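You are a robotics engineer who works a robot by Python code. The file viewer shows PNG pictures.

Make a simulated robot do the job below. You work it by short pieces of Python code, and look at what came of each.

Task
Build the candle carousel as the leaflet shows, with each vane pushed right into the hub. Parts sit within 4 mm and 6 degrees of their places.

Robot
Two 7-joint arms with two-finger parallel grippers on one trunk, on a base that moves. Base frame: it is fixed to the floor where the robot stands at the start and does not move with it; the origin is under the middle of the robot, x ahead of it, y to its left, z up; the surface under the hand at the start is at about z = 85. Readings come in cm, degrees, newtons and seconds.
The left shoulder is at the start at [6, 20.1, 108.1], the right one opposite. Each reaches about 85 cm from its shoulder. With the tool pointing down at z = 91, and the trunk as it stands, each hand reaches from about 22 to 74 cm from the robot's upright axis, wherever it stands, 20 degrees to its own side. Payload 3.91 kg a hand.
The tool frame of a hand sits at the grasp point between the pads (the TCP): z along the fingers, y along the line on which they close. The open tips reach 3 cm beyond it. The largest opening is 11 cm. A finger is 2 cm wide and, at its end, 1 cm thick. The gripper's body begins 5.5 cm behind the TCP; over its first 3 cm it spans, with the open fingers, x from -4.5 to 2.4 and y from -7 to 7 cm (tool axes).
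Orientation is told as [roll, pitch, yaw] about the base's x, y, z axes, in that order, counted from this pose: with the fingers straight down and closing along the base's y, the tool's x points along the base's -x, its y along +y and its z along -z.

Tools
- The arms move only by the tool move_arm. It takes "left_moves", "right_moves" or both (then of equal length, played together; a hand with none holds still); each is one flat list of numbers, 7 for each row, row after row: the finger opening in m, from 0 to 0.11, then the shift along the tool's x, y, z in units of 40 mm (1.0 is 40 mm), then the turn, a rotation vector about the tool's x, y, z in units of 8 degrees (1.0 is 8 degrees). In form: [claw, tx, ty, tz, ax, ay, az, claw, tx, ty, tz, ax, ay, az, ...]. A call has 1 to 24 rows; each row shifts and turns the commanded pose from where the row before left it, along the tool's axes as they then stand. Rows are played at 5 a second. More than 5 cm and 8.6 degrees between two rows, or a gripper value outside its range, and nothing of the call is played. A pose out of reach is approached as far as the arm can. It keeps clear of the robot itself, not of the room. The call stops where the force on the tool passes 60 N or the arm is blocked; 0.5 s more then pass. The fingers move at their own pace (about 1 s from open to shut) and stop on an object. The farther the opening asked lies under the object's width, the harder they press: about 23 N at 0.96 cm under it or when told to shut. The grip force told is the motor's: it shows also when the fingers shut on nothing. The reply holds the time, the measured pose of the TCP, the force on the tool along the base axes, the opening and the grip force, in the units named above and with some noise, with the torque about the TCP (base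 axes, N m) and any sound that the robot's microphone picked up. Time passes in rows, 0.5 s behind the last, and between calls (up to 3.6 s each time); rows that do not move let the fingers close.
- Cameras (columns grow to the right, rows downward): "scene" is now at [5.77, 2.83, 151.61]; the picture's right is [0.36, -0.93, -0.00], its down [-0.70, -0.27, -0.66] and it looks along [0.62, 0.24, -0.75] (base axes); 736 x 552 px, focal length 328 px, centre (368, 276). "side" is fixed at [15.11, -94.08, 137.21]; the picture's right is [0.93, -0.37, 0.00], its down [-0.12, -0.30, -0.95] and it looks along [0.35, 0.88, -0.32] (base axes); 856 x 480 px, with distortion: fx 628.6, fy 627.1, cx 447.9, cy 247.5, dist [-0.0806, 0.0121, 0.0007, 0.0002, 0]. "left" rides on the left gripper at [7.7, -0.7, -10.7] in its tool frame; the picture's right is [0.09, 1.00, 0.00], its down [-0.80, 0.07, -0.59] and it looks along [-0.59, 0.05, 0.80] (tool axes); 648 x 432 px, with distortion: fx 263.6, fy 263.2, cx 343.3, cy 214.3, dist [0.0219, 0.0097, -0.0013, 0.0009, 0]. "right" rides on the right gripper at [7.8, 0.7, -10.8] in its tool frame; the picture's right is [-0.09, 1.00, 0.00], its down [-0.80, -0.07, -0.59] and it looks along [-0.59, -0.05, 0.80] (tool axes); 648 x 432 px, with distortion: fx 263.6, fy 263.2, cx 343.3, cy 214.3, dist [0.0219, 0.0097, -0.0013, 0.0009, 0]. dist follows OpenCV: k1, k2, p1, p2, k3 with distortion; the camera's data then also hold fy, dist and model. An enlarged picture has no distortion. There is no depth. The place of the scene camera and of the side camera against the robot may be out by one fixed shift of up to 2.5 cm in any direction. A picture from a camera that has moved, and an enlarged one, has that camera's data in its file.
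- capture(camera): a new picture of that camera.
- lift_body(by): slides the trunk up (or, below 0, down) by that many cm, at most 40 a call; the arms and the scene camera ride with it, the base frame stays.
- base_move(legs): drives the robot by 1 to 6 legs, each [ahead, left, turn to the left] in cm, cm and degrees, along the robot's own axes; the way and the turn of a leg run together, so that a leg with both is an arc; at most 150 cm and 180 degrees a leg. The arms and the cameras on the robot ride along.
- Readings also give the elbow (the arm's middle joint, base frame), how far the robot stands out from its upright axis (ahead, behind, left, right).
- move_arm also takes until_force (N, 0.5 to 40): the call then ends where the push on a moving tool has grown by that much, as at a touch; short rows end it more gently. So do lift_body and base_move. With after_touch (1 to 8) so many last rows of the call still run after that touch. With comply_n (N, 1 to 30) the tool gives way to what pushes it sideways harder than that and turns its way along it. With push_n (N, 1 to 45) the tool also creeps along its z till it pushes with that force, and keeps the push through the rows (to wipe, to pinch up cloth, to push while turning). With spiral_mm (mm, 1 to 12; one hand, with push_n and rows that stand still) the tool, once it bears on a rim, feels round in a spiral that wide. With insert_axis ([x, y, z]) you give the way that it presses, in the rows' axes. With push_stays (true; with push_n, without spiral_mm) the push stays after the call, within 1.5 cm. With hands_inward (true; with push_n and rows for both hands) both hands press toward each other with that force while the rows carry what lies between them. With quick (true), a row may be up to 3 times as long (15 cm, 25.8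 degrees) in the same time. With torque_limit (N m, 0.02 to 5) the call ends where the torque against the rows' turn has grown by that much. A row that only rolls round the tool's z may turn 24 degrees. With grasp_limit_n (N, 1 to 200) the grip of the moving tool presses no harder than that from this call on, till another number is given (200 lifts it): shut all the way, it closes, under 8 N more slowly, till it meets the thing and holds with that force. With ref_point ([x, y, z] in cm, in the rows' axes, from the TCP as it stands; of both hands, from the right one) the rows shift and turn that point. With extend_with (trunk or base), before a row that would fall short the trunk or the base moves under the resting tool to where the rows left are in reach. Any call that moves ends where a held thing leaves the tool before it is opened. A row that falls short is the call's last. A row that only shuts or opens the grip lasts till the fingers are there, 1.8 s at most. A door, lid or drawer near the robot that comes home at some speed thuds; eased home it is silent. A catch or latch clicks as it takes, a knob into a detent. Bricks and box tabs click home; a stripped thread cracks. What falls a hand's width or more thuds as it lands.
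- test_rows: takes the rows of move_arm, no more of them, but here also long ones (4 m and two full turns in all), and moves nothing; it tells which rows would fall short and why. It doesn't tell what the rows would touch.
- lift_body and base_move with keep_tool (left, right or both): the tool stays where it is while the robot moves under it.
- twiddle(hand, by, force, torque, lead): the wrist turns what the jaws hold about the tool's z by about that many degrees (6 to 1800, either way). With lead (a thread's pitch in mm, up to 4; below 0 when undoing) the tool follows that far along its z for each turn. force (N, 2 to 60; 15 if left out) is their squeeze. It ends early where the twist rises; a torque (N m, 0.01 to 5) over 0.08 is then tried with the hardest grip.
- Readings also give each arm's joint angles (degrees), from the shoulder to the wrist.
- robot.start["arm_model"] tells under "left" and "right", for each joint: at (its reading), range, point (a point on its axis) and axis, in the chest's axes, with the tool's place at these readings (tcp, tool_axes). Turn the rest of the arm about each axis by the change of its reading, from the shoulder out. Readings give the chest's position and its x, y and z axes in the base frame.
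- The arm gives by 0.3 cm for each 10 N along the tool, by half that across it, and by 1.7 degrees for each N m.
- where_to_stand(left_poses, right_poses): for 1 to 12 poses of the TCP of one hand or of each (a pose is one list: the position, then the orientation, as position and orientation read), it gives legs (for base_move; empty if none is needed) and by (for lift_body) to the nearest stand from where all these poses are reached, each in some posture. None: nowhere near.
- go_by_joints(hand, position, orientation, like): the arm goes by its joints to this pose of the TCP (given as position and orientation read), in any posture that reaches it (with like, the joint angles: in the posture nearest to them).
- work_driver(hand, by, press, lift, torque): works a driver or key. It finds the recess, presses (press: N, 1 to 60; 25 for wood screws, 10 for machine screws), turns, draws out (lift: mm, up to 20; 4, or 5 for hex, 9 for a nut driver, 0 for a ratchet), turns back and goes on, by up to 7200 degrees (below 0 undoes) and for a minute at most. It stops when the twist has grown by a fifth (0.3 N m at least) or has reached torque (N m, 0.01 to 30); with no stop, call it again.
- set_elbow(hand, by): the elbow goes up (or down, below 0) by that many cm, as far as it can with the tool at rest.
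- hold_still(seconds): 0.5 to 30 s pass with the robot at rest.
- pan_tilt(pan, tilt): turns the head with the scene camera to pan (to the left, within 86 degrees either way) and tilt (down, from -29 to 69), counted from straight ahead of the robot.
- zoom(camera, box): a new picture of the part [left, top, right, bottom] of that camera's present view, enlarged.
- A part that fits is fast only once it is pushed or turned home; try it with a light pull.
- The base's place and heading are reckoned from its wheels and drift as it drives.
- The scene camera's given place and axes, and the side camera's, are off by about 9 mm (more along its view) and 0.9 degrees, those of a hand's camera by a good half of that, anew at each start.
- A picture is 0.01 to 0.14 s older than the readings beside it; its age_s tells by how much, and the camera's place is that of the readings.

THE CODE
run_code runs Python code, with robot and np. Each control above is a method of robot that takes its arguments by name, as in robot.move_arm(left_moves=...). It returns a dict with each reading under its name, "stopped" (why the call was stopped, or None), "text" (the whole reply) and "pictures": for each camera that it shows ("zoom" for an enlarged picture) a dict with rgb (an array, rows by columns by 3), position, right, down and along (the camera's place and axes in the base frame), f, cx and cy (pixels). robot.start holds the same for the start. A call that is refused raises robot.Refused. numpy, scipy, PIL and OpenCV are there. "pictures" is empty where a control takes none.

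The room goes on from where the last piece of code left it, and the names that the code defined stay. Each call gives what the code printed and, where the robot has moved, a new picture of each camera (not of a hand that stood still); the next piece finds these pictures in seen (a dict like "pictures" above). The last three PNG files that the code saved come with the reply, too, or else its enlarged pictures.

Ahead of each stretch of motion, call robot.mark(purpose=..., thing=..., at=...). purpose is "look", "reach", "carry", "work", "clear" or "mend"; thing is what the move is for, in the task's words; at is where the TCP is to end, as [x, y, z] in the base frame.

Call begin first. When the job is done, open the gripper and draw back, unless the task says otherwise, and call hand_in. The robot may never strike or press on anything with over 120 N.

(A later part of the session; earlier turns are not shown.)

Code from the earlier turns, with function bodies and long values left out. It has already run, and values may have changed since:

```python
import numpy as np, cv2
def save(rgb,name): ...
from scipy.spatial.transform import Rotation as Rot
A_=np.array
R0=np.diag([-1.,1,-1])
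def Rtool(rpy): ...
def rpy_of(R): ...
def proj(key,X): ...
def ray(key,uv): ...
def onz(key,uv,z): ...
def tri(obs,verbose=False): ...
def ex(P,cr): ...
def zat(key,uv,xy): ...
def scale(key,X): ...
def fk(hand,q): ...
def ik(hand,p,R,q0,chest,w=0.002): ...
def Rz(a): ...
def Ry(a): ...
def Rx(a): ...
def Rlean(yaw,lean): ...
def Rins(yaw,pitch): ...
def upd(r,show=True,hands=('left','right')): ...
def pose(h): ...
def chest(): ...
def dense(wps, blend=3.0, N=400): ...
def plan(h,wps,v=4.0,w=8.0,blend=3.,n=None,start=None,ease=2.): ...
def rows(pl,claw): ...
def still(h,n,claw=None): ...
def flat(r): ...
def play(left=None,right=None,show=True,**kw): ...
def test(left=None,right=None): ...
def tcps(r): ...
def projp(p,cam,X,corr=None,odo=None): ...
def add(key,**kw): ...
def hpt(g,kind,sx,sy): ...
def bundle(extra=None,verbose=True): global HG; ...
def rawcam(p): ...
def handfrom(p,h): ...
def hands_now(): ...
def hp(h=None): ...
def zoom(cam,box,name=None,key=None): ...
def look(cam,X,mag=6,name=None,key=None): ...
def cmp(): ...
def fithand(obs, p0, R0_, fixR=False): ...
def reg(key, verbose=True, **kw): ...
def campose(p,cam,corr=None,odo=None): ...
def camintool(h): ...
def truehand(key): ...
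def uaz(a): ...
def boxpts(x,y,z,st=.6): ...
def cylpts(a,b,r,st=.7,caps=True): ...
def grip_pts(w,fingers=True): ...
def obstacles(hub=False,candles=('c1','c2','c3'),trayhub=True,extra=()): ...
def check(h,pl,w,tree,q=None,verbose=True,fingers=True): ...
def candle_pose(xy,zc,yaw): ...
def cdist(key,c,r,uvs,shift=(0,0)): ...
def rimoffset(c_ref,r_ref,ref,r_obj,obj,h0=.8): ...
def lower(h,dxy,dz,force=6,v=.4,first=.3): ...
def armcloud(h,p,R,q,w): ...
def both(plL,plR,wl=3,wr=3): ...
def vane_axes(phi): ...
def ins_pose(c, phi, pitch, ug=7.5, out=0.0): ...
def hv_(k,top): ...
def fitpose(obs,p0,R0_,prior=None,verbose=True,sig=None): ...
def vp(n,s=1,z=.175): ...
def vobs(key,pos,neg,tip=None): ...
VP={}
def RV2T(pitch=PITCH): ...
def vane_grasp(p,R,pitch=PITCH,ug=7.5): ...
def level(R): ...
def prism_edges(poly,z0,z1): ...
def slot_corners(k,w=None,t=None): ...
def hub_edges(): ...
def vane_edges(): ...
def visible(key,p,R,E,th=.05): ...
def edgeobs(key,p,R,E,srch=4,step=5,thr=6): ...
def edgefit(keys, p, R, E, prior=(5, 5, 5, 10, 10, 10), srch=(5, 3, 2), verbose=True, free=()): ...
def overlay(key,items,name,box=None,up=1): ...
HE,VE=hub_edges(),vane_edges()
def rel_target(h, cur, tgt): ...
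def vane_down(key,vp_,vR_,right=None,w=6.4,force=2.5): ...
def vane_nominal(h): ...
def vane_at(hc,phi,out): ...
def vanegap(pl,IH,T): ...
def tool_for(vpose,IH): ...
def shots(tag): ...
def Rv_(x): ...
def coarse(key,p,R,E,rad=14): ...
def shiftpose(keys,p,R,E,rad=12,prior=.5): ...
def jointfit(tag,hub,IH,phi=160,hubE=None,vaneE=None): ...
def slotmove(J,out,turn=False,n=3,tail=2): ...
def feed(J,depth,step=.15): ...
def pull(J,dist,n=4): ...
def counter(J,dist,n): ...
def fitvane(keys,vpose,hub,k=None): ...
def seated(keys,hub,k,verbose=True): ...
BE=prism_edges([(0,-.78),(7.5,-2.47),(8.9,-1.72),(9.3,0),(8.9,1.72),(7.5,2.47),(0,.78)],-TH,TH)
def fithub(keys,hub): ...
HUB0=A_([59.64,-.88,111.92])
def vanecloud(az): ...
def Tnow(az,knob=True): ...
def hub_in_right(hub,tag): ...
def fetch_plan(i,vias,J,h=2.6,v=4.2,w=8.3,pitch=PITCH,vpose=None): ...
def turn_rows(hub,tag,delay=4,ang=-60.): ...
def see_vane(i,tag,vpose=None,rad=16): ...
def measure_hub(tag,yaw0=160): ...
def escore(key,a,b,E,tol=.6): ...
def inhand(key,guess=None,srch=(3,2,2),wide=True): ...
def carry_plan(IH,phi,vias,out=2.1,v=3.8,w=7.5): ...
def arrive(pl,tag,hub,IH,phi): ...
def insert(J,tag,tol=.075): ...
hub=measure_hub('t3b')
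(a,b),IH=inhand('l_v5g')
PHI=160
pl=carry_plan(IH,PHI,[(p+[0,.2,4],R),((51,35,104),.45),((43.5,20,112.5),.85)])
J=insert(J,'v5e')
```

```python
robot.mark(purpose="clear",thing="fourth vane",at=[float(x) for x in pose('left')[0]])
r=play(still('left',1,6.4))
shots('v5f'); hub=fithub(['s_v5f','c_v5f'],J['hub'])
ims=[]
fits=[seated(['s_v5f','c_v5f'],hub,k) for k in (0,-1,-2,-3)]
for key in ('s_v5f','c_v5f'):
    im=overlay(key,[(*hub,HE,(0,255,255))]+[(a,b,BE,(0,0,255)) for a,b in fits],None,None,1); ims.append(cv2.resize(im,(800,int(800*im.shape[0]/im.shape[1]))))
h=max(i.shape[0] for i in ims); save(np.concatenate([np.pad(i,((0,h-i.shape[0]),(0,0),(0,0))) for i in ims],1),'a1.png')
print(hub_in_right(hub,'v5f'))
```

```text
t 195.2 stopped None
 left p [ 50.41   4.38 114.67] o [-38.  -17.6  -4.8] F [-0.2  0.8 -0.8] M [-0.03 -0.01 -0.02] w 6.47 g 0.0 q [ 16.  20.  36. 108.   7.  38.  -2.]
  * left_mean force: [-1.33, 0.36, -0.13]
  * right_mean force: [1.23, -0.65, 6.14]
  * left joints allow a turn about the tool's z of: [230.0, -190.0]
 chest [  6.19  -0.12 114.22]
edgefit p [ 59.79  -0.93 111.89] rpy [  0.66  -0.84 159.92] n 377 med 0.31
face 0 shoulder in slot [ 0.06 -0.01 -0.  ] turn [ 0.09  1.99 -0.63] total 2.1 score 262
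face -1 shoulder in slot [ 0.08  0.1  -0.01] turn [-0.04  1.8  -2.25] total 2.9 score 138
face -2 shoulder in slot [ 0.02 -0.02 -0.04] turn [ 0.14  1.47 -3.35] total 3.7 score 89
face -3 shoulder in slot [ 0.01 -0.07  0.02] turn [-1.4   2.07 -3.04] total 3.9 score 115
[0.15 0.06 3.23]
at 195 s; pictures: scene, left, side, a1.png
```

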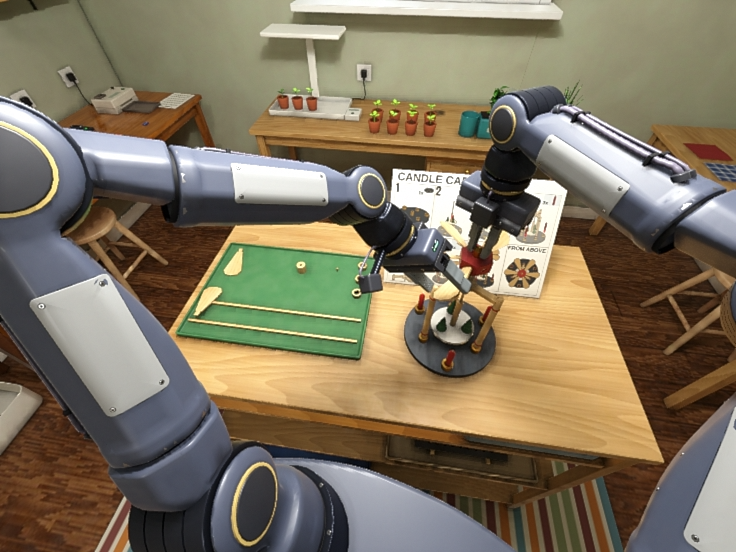

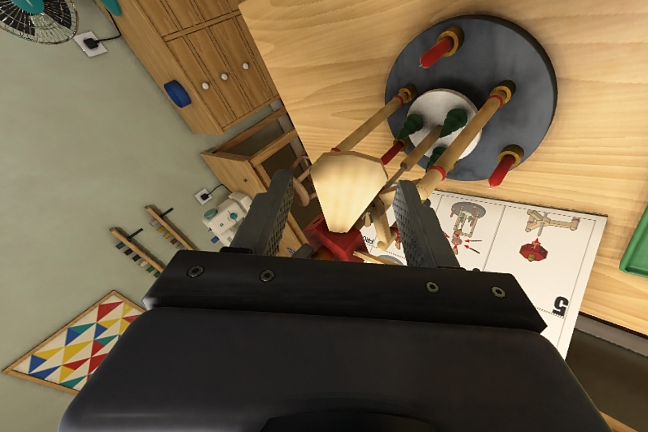

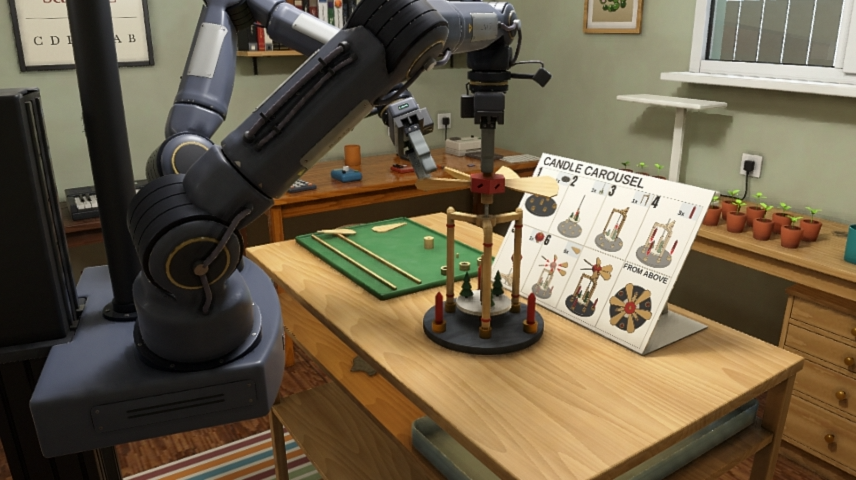

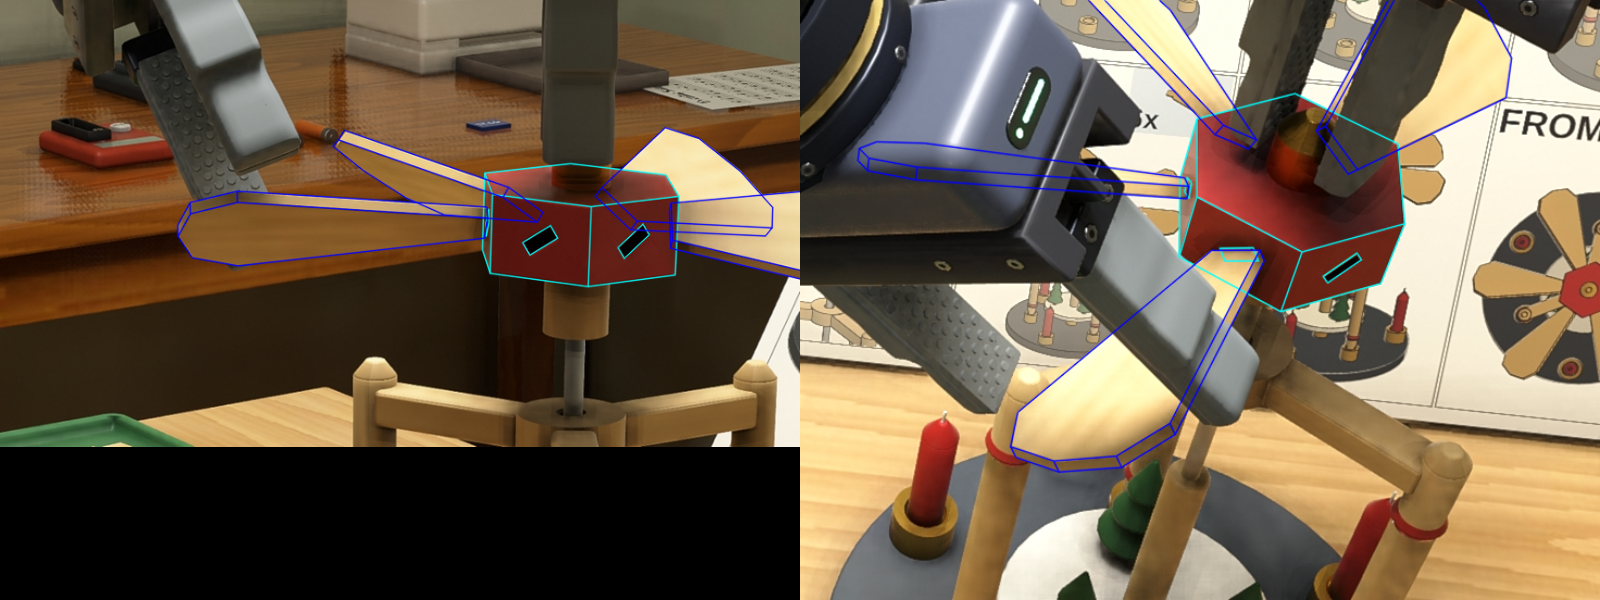

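```python
plL,gp=fetch_plan(6,[((46,19,115),.2),((52,47,103),.8)],J,v=4.6)
plR,Rr=turn_rows(hub,'v5f',delay=5)
Lr=rows(plL,np.linspace(6.4,6.0,len(plL)-1)*0+6.4)
print(len(Lr),len(Rr),gp)
check('left',plL,6.4,Tnow([160,100,40,-20])); check('left',plL[5:],6.4,Tnow([130,100,70,40,10,-20])); both(plL,plR,6.4,2); test(Lr,Rr)
for p_,R_ in plL: print(np.round(p_,1),np.round(Rot.from_matrix(R_@R0.T).as_euler('xyz',degrees=True),0))
print(np.round(A_(Rr),3))
```

```text
knob in right tool [0.15 0.06 3.23]
17 24 [57.83 61.35 88.95]
left hand gap [ 0.6  1.3  4.1  6.1  8.4 10.2 12.  15.2 18.9 22.1 25.5 29.  31.8 33.6 35.2 37.2 37.6 37.5] arm gap 18.6 low 88.4 ik 0.01 q [ 47.  46.   4.  70. -10.  29. -23.]
left hand gap [ 8.8 11.6 15.2 18.9 22.1 25.5 29.  31.8 33.6 35.2 37.2 37.6 37.5] arm gap 27.3 low 88.4 ik 0.02 q [ 46.  46.   2.  70.  -7.  29. -25.]
arms gap [ 3.8  4.5  6.5  9.1 11.6 14.1 16.4 19.5 23.3 27.3 28.3 28.4 28.6 28.9 29.2 29.3 29.5 29.6 29.6 29.6 29.6 29.6 29.7 29.7 29.7]
24 rows; every row is in reach
[ 50.4   4.4 114.7] [-38. -18.  -5.]
[ 50.    5.1 115.5] [-38. -18.  -5.]
[ 48.9   7.7 117.4] [-38. -18.  -5.]
[ 47.8  12.  116.8] [-35. -18.  -3.]
[ 46.7  16.3 115.7] [-32. -18.  -1.]
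[ 46.4  20.6 114.3] [-29. -18.   1.]
[ 47.2  24.7 112.6] [-26. -18.   3.]
[ 48.1  28.8 110.8] [-22. -18.   5.]
[ 49.   32.9 109. ] [-19. -19.   7.]
[ 49.9  37.  107.3] [-16. -20.  10.]
[ 50.7  41.1 105.5] [-12. -20.  12.]
[ 51.6  45.2 103.8] [ -9. -21.  14.]
[ 52.9  49.2 101.9] [ -6. -22.  15.]
[54.4 53.  99.9] [ -4. -22.  16.]
[55.9 56.8 98. ] [ -2. -23.  18.]
[57.4 60.6 95.8] [ -1. -24.  19.]
[57.8 61.6 92.7] [  0. -24.  19.]
[57.8 61.6 91.5] [  0. -24.  19.]
[[ 0.    0.    0.    0.    0.    0.    0.  ]
 [ 0.    0.    0.    0.    0.    0.    0.  ]
 [ 0.    0.    0.    0.    0.    0.    0.  ]
 [ 0.    0.    0.    0.    0.    0.    0.  ]
 [ 0.    0.    0.    0.    0.    0.    0.  ]
 [ 0.   -0.   -0.    0.   -0.    0.    0.23]
 [ 0.   -0.   -0.    0.    0.    0.01  0.7 ]
 [ 0.   -0.   -0.    0.   -0.    0.01  0.94]
 [ 0.   -0.   -0.    0.    0.    0.01  0.94]
 [ 0.   -0.   -0.    0.    0.    0.01  0.94]
 [ 0.   -0.   -0.    0.    0.    0.01  0.94]
 [ 0.   -0.   -0.    0.    0.    0.01  0.94]
 [ 0.   -0.   -0.    0.   -0.    0.01  0.94]
 [ 0.   -0.   -0.    0.    0.    0.01  0.7 ]
 [ 0.   -0.   -0.    0.    0.    0.    0.23]
 [ 0.03  0.    0.    0.    0.    0.    0.  ]
 [ 0.03  0.    0.    0.    0.    0.    0.  ]
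 [ 0.03  0.    0.    0.    0.    0.    0.  ]
 [ 0.03 -0.   -0.   -0.    0.   -0.   -0.  ]
 [ 0.03  0.    0.    0.    0.    0.   -1.49]
 [ 0.03  0.    0.    0.    0.    0.   -2.24]
 [ 0.03  0.    0.    0.    0.    0.   -2.24]
 [ 0.03  0.    0.    0.    0.    0.   -1.49]
 [ 0.03  0.01  0.04  0.16 -0.03 -0.05 -0.  ]]
at 195 s; pictures: scene, side, 757_zoom.png
```

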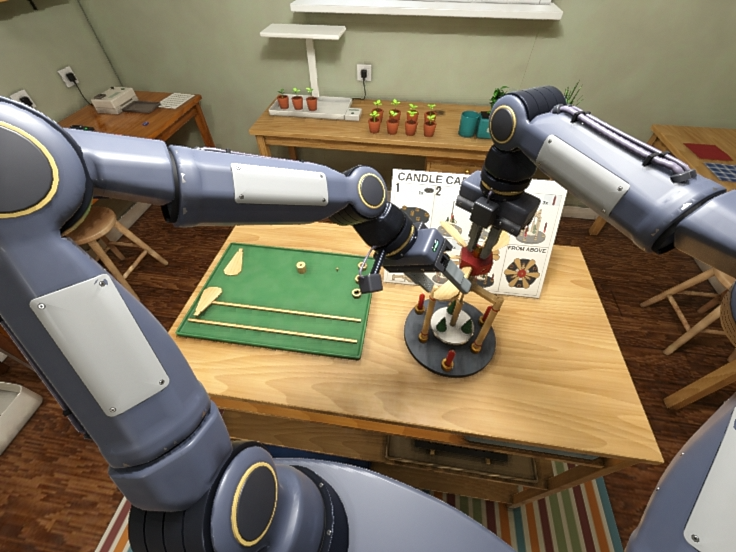

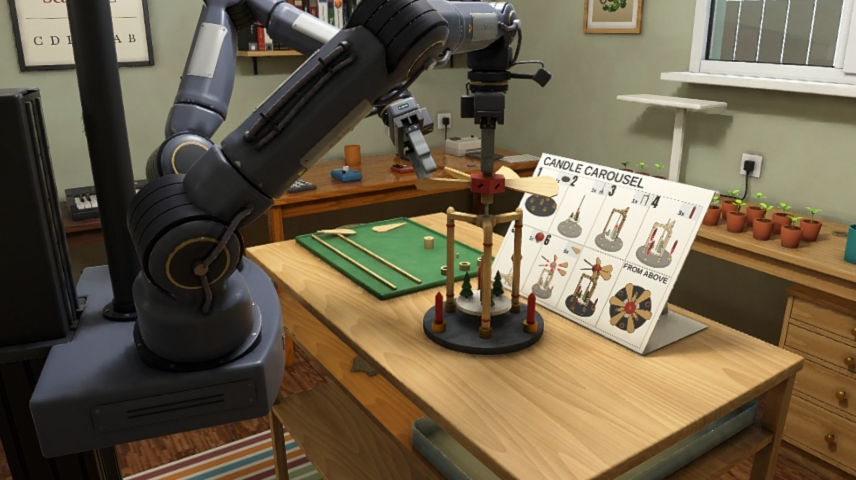

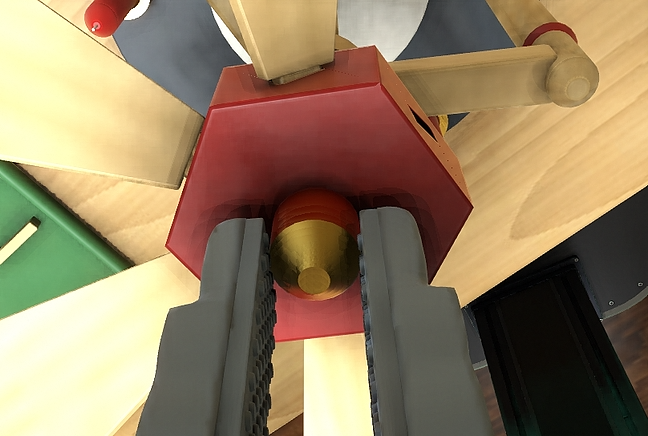

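```python
Rr[-1][3]=0.12
Lr=rows(plL,[6.4]*8+[6.0]*(len(plL)-9))
robot.mark(purpose="reach",thing="fifth vane, while the hub is turned to the next slot",at=[float(x) for x in gp])
r=play(Lr,Rr)
vq=see_vane(6,'v6a'); hub=measure_hub('t4b')
print(vq[0],Rot.from_matrix(vq[1]).as_euler('xyz',degrees=True))
```

```text
t 200.9 stopped None
 left p [57.74 61.53 91.52] o [ -0.1 -24.   19.2] F [1.1 0.6 0.1] M [0.01 0.05 0.  ] w 6.00 g 0.1 q [ 48.  48.   5.  67. -12.  30. -22.]
 right p [ 59.8   -0.65 116.25] o [  0.3  -0.1 156.1] F [-0.3  0.4  2.6] M [ 0.05  0.03 -0.04] w 2.77 g 0.0 q [ -11.   50.   36.   60.  -42.   91. -111.]
  * left joints allow a turn about the tool's z of: [180.0, -230.0]
  * right joints allow a turn about the tool's z of: [330.0, -70.0]
 chest [  6.16   0.01 114.27]
edgefit p [65.44 64.05 85.89] rpy [  -0.09    0.29 -160.83] n 151 med 0.15
hub [ 59.84  -0.94 111.88] [  0.15  -0.49 160.04] 247
[65.44 64.05 85.89] [  -0.09    0.29 -160.83]
at 201 s; pictures: scene, right, left, side, a1.png
```

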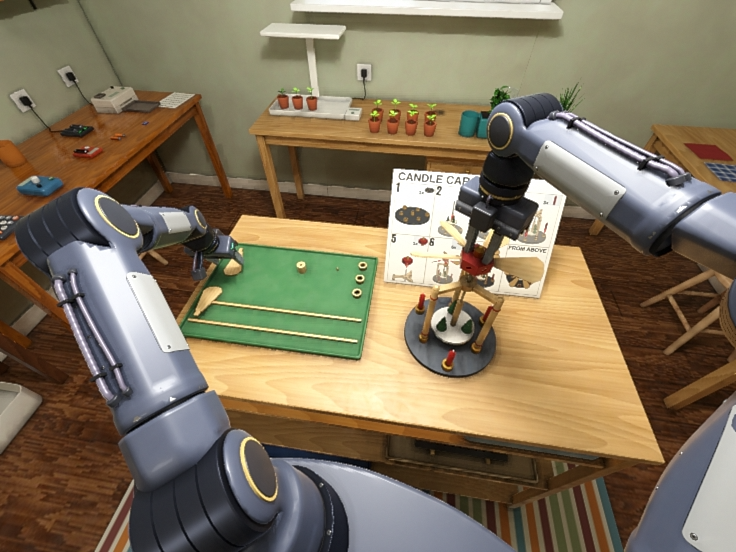

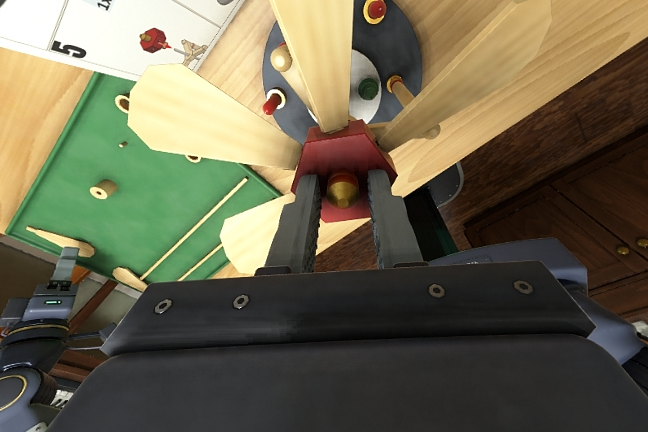

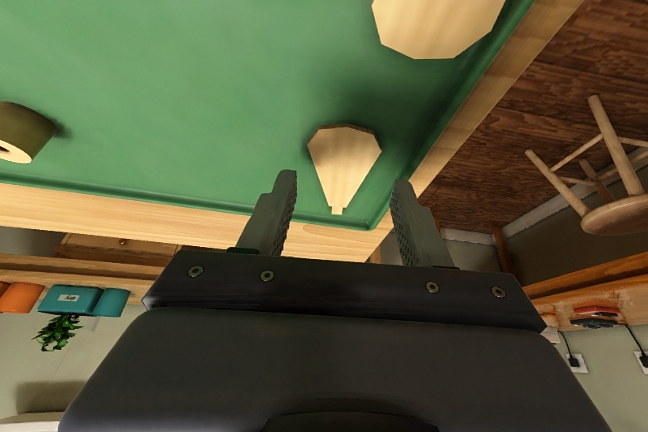

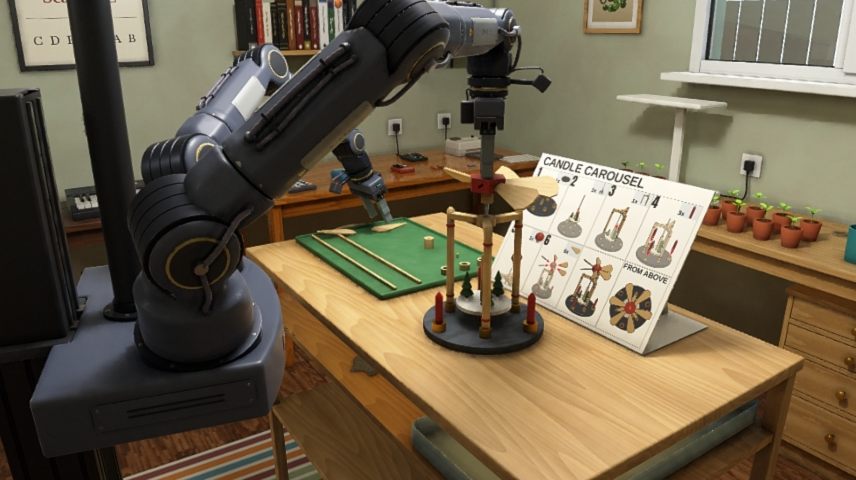

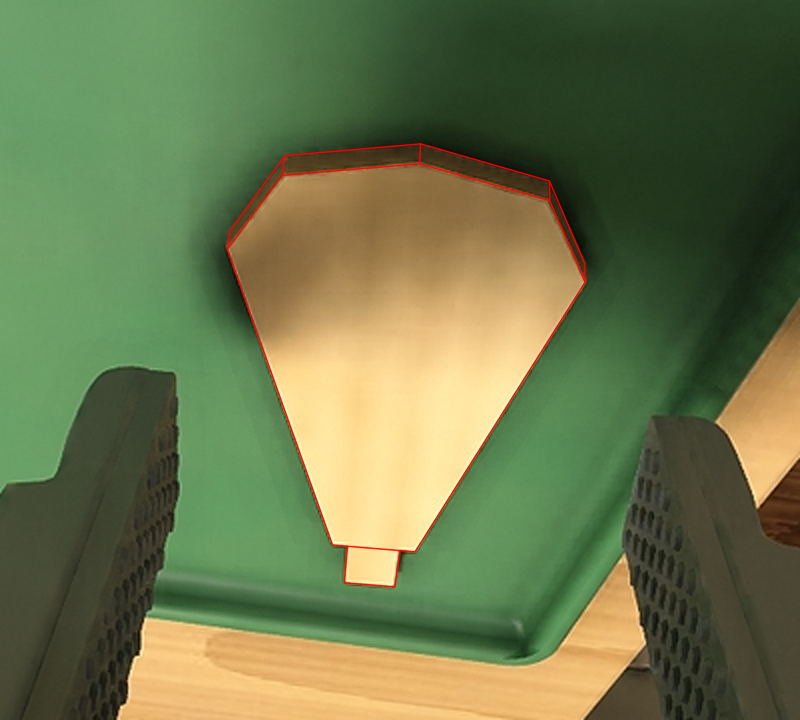

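```python
print(hub_in_right(hub,'t4b'))
g=vane_grasp(vq[0],level(vq[1]))
robot.mark(purpose="reach",thing="fifth vane",at=[float(x) for x in g[0]])
r=vane_down('l_v6a',vq[0],level(vq[1]),w=6.0)
hgt=pose('left')[0][2]
assert hgt<89.25, hgt
r=play(still('left',2,0))
look('left',vq[0]+vq[1]@A_([4.5,0,0]),2.2,None,'l_v6g')
(a,b),IH=inhand('l_v6g')
overlay('l_v6g',[(a,b,VE,(255,0,0))],'a1.png',(130,20,530,380),2)
```

```text
[0.23 0.01 2.28]
move [-0.04 -0.22 -2.56] [ 0.06 -0.07  0.11]
t 203.7 stopped stopped in row 6 (left hand): the force on the tool changed by as much as was asked; the commanded pose now lies on the row's line, as far along as the tool got
 left p [57.78 61.61 88.98] o [ -0.1 -23.9  19.2] F [ 0.8 -0.8  1.1] M [ 0.   -0.01  0.01] w 6.00 g 0.0 q [ 48.  51.   5.  66. -12.  28. -23.]
  * left joints allow a turn about the tool's z of: [180.0, -240.0]
  * stopped in row 6 (left hand): the force on the tool changed by as much as was asked; the commanded pose now lies on the row's line, as far along as the tool got
 chest [  6.18   0.02 114.26]
height over plan [0.08 0.3  0.02]
t 204.9 stopped None
 left p [57.79 61.56 88.98] o [ -0.1 -24.4  19.3] F [0.1 0.4 1.6] M [0.02 0.   0.02] w 4.86 g 23.4 q [ 48.  51.   6.  67. -12.  27. -23.]
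  * left_mean force: [0.05, 0.14, 0.83]
  * right_mean force: [-0.11, -0.02, 1.42]
  * left joints allow a turn about the tool's z of: [180.0, -240.0]
 chest [  6.17   0.   114.27]
vertex in tool [0.78 0.02 3.  ] turn [-0.08  0.05 -1.04] score 101
at 205 s; pictures: scene, left, side, a1.png
```

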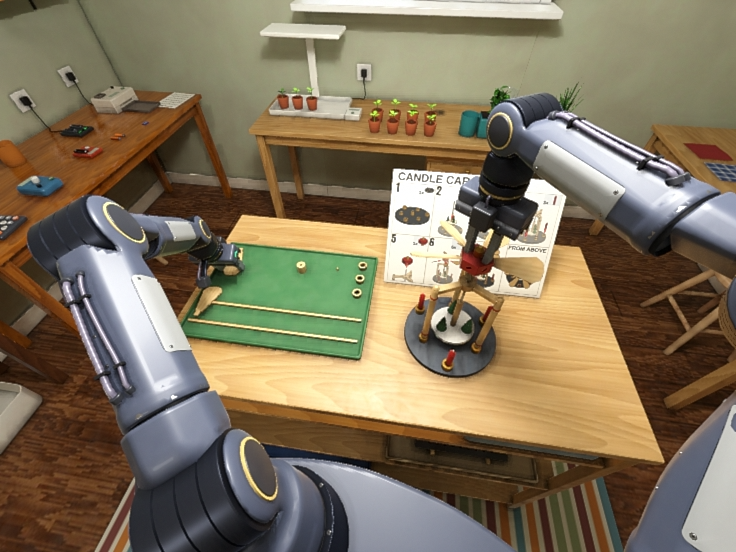

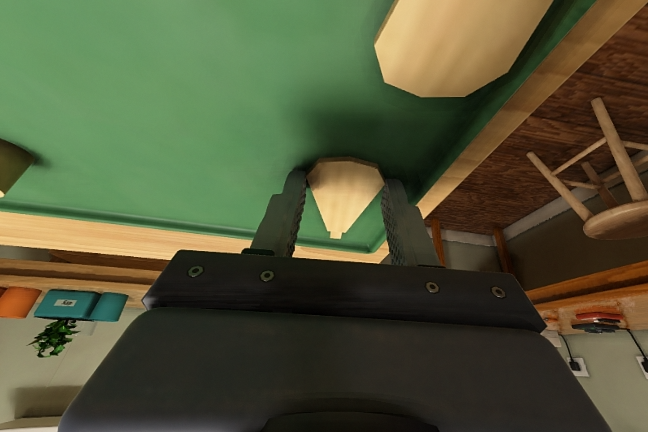

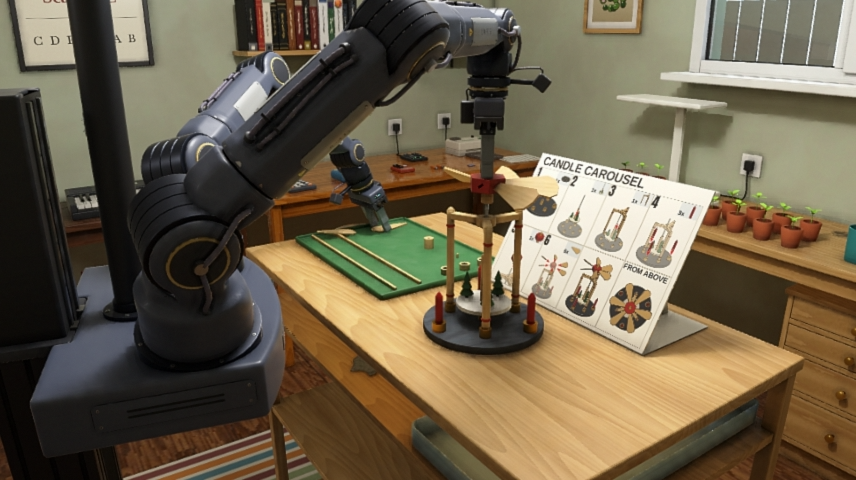

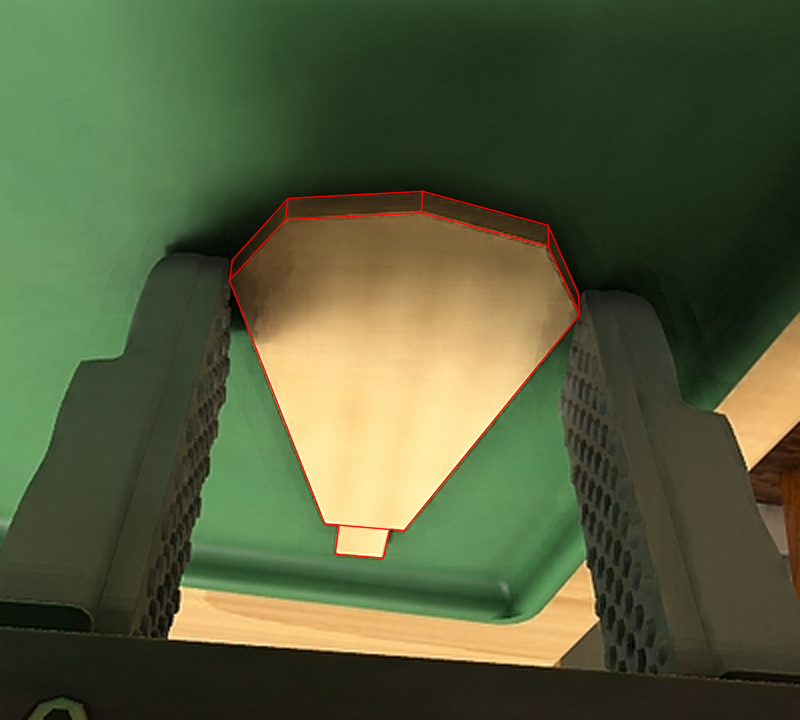

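```python
a4,b4=VP[4]
look('left',a4+b4@A_([6.5,0,0]),1.5,None,'l_v4x')
look('side',a4+b4@A_([4,0,0]),6,None,'s_v4x'); look('scene',a4+b4@A_([4,0,0]),6,None,'c_v4x')
sh=coarse('l_v4x',a4,b4,VE,20); print(sh)
c=a4+b4@A_([8,0,0]); a4b=a4+(onz('l_v4x',proj('l_v4x',c)[0]+sh,c[2])-c)
a4b,b4b=edgefit(['l_v4x'],a4b,b4,VE,srch=(6,3,2),prior=[1,1,.3,3,3,3])
overlay('l_v4x',[(a4b,b4b,VE,(255,0,0))],'a1.png',None,2)
overlay('s_v4x',[(a4b,b4b,VE,(255,0,0))],'a2.png',None,1.5)
overlay('c_v4x',[(a4b,b4b,VE,(255,0,0))],'a3.png',None,1.5)
p,R=pose('left')
pl=carry_plan(IH,PHI,[(p+[0,-.2,4],R),((51,45,103),.3),((43.5,20,112.5),.85)],v=4.4)
T=Tnow([100,40,-20,-80])
print(len(pl)); check('left',pl,4.85,T); vanegap(pl,IH,T); both(pl,[pose('right')],4.85,2.8)
```

```text
[ 1. -1.]
edgefit p [42.7  59.66 87.7 ] rpy [ 0.63 10.57 14.6 ] n 206 med 0.09
19
left hand gap [37.3 37.4 37.  35.2 33.7 32.8 30.9 27.8 24.6 21.6 19.1 16.5 14.2 12.7 11.5 10.4  9.   6.6  5.7] arm gap 20.8 low 85.8 ik 0.01 q [ 18.  15.  38. 114.   9.  36.  -2.]
vane gap [41.4 41.4 40.7 38.2 35.8 33.2 30.5 27.9 25.6 24.  20.  15.5 11.5  7.7  4.9  4.2  4.3  1.3  0.3]
arms gap [29.9 29.8 29.6 29.4 29.2 28.9 28.7 28.5 28.3 25.8 22.7 20.  17.9 16.3 14.5 12.7 10.4  7.5  6.4]
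at 205 s; pictures: a1.png, a2.png, a3.png
```

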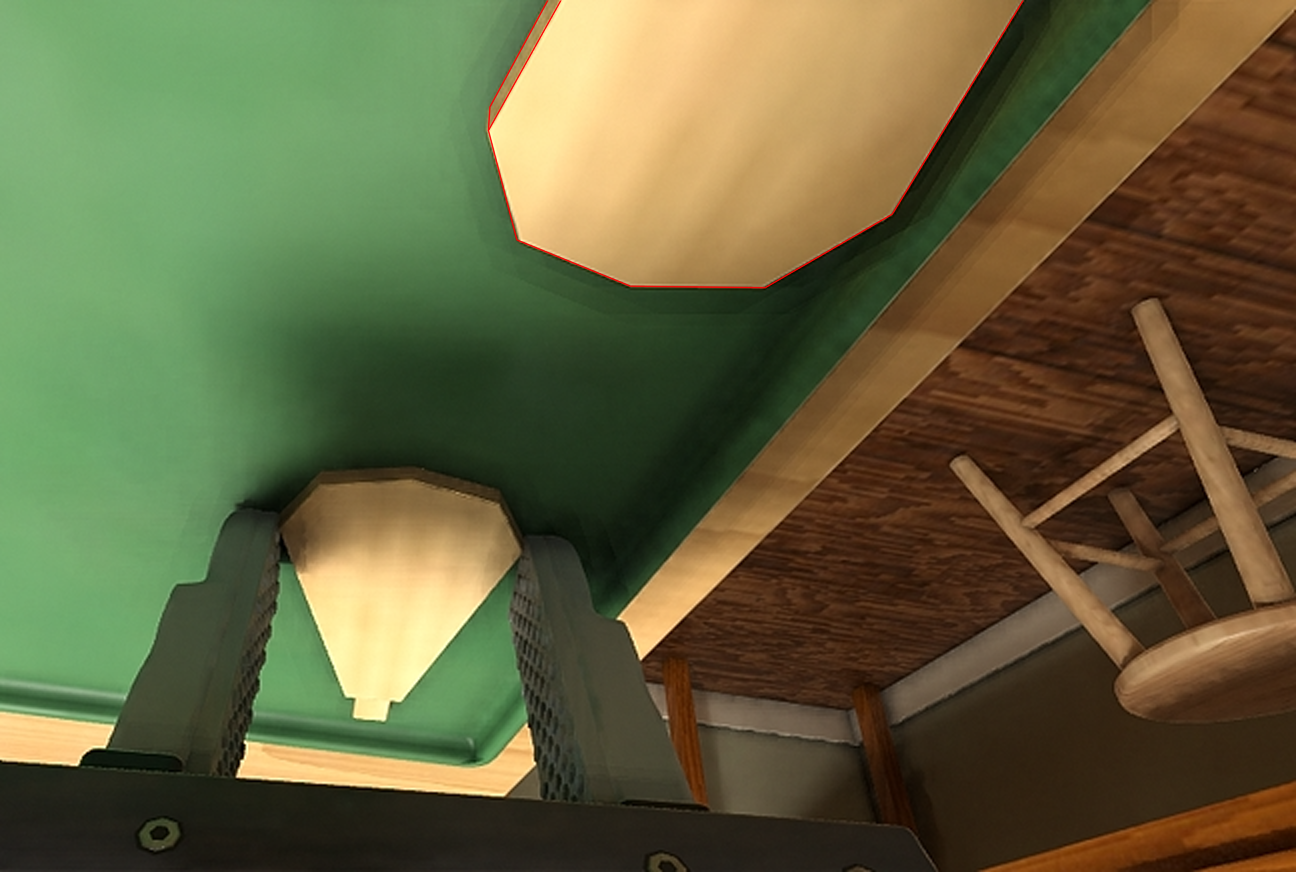

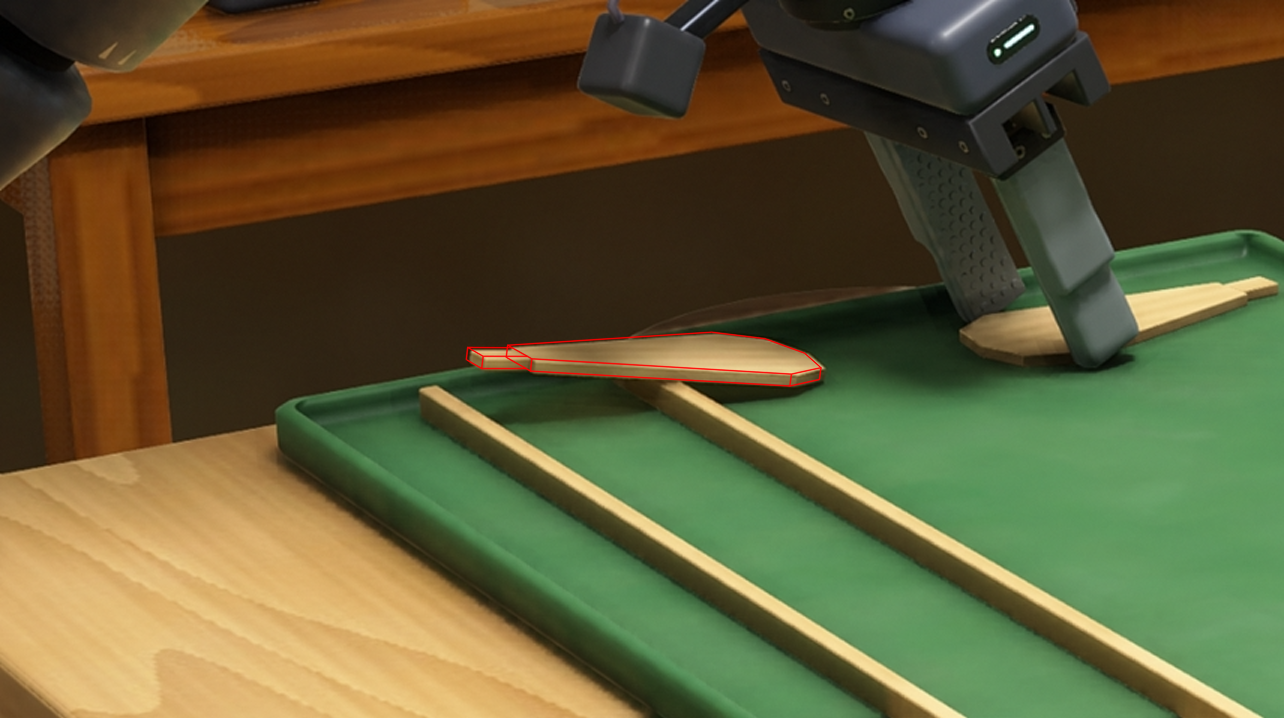

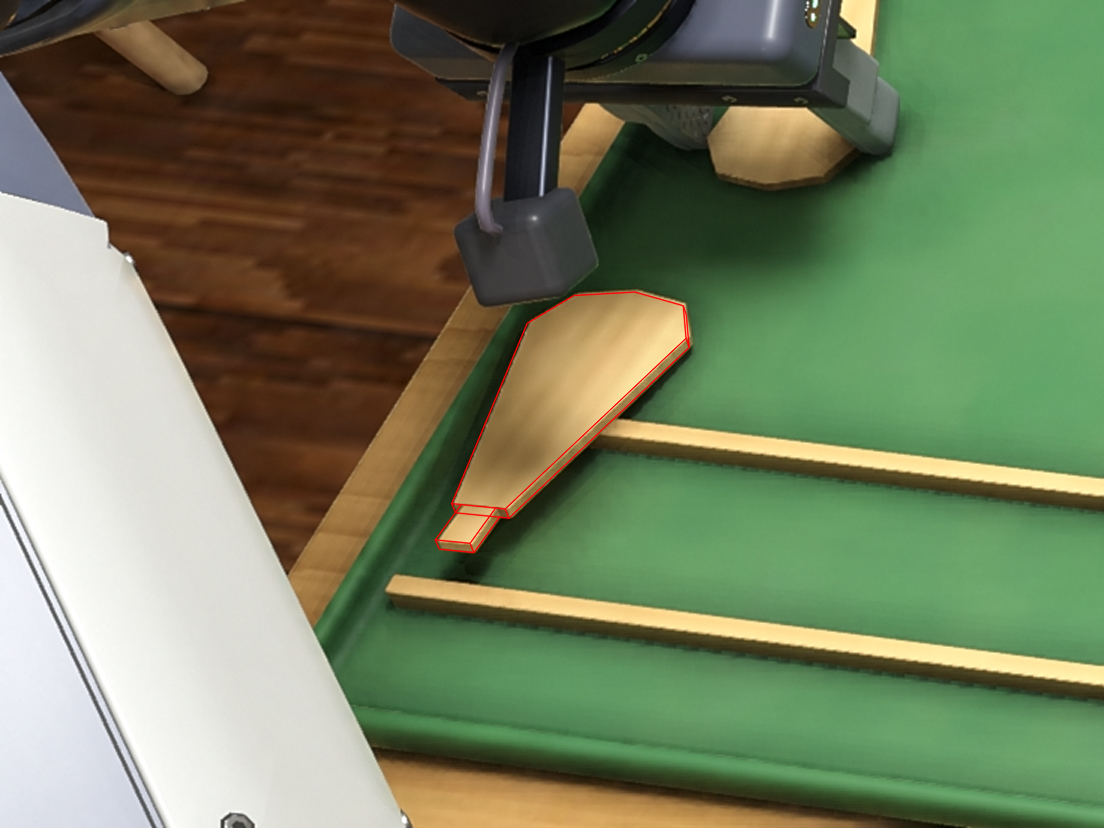

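```python
V4=(a4b,b4b)
def arrive(pl,tag,hub,IH,phi):
    Lr=rows(pl,0)+still('left',2,0)
    kn=hub_in_right(hub,tag); print('knob in right tool',kn)
    Rr=still('right',len(Lr)-5,2.8)+[[.028,0,float(np.clip(kn[1],-.2,.2))/4*.5,float(np.clip(kn[2]-2.55,-.3,.3))/4,0,0,0]]+still('right',4,0)
    r=play(Lr,Rr); shots(tag); return jointfit(tag,(HUB0,Rz(phi)),IH,phi)
robot.mark(purpose="carry",thing="fifth vane",at=[float(x) for x in pl[-1][0]])
J=arrive(pl,'v6c',hub,IH,PHI)
```

```text
knob in right tool [0.23 0.01 2.29]
t 209.8 stopped None
 left p [ 47.96   5.2  114.56] o [-37.3 -18.6  -5.1] F [-0.1  0.  -0.2] M [0.   0.03 0.01] w 4.86 g 22.6 q [ 21.  16.  40. 114.   8.  37.  -3.]
 right p [ 59.71  -0.76 116.64] o [  0.    0.  155.9] F [ 1.  -0.7 -2.2] M [ 0.   -0.04 -0.03] w 1.68 g 23.4 q [ -12.   50.   36.   60.  -42.   92. -111.]
  * left_mean force: [0.15, -0.31, -0.02]
  * right_mean force: [0.14, 0.38, -0.4]
  * left joints allow a turn about the tool's z of: [230.0, -190.0]
  * right joints allow a turn about the tool's z of: [320.0, -70.0]
 chest [  6.13  -0.04 114.11]
vertex in tool [0.76 0.01 3.02] turn [-0.17  0.09 -0.97] score 89
hub [ 59.63  -1.09 112.22] [ -0.01  -1.93 159.96] med 0.24
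tab in slot (out,across,normal) [ 0.98 -0.13 -0.44] turn about these [ 0.08  0.83 -1.19]
at 210 s; pictures: scene, right, left, side, a1.png
```

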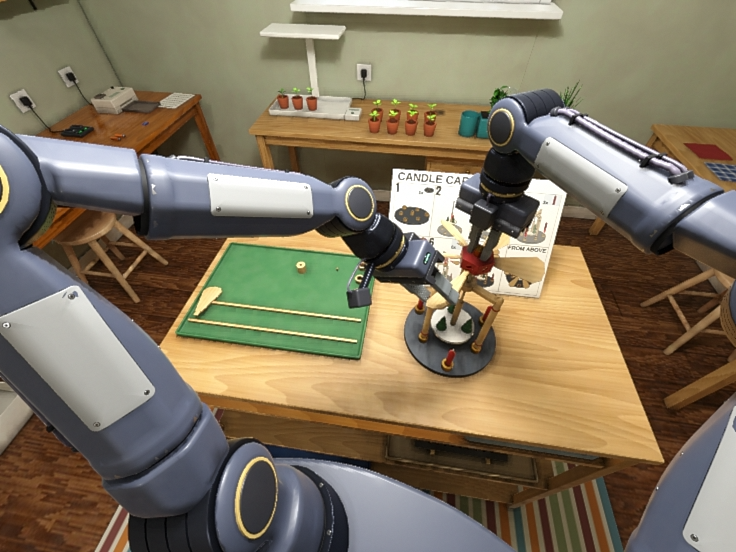

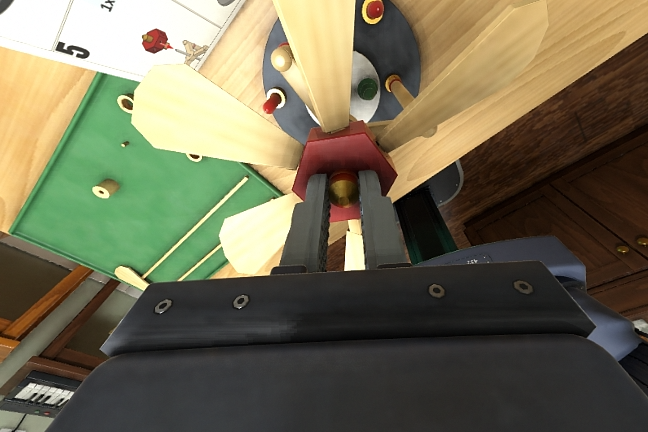

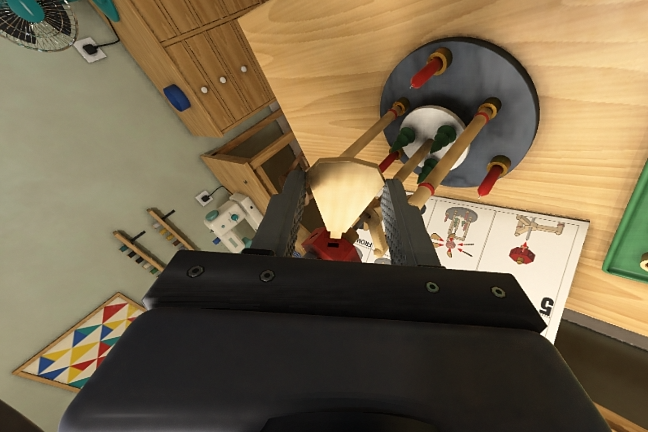

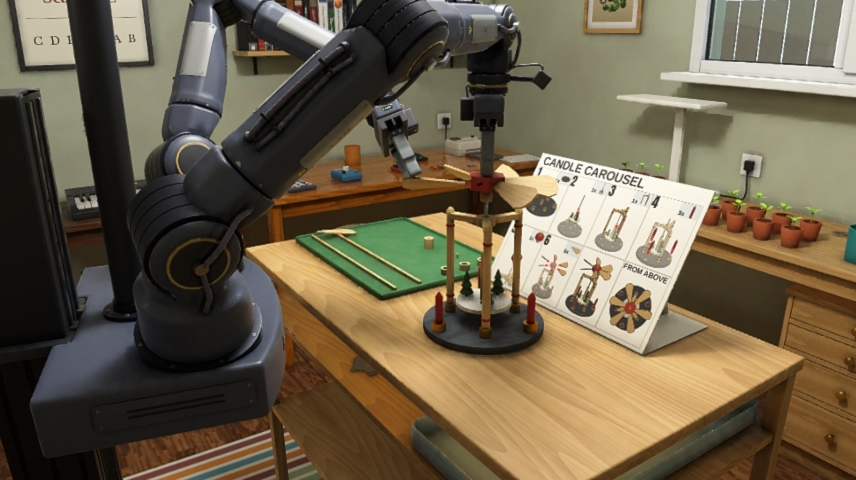

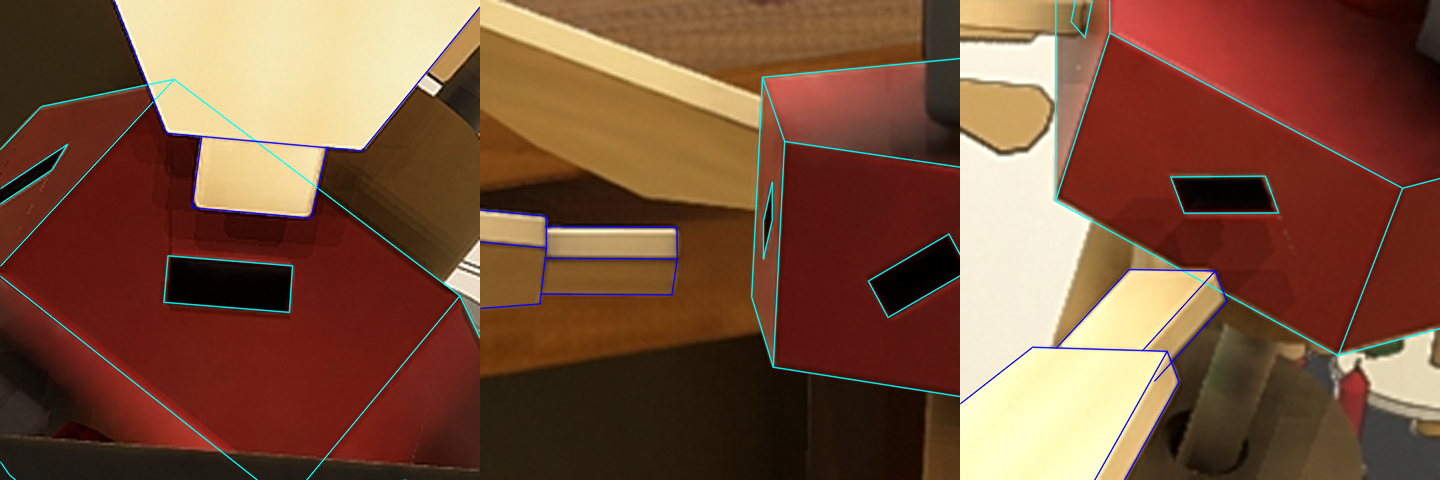

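```python
dz=J['hub'][0][2]-111.9
J2=dict(J); J2['e']=J['e']+J['S'].T@A_([0,0,dz]); print(J2['e'])
robot.mark(purpose="carry",thing="fifth vane, hub pressed down on its spindle",at=[float(x) for x in pose('left')[0]-J['S']@(J2['e']-[.25,0,0])])
Rr=[[0,0,0,(dz+.12)/8,0,0,0]]*2+still('right',3,0)
r=play(slotmove(J2,.25,turn=True,n=3),Rr); shots('v6d'); J=jointfit('v6d',(J['hub'][0]-[0,0,dz],J['hub'][1]),J['IH'],PHI)
```

```text
[ 0.99  0.05 -0.17]
t 210.9 stopped None
 left p [ 48.68   4.93 114.96] o [-36.9 -17.5  -4.6] F [0.4 0.1 0.6] M [ 0.01 -0.02  0.01] w 4.86 g 23.0 q [ 19.  18.  39. 111.   6.  39.   0.]
 right p [ 59.73  -0.85 116.47] o [  0.   -0.1 155.9] F [0.3 0.3 2.5] M [ 0.01 -0.04  0.02] w 1.68 g 22.8 q [ -11.   50.   36.   60.  -42.   92. -111.]
  * left_mean force: [-0.4, -0.21, 0.02]
  * right_mean force: [0.13, 0.24, 2.04]
  * left joints allow a turn about the tool's z of: [230.0, -190.0]
  * right joints allow a turn about the tool's z of: [320.0, -70.0]
 chest [  6.12  -0.05 114.11]
vertex in tool [0.78 0.02 2.98] turn [-0.15 -0.07 -1.03] score 90
hub [ 59.68  -1.09 111.91] [ -0.05  -1.8  159.96] med 0.25
tab in slot (out,across,normal) [0.21 0.06 0.07] turn about these [-0.01 -0.04 -0.04]
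at 211 s; pictures: scene, right, left, side, a1.png
```

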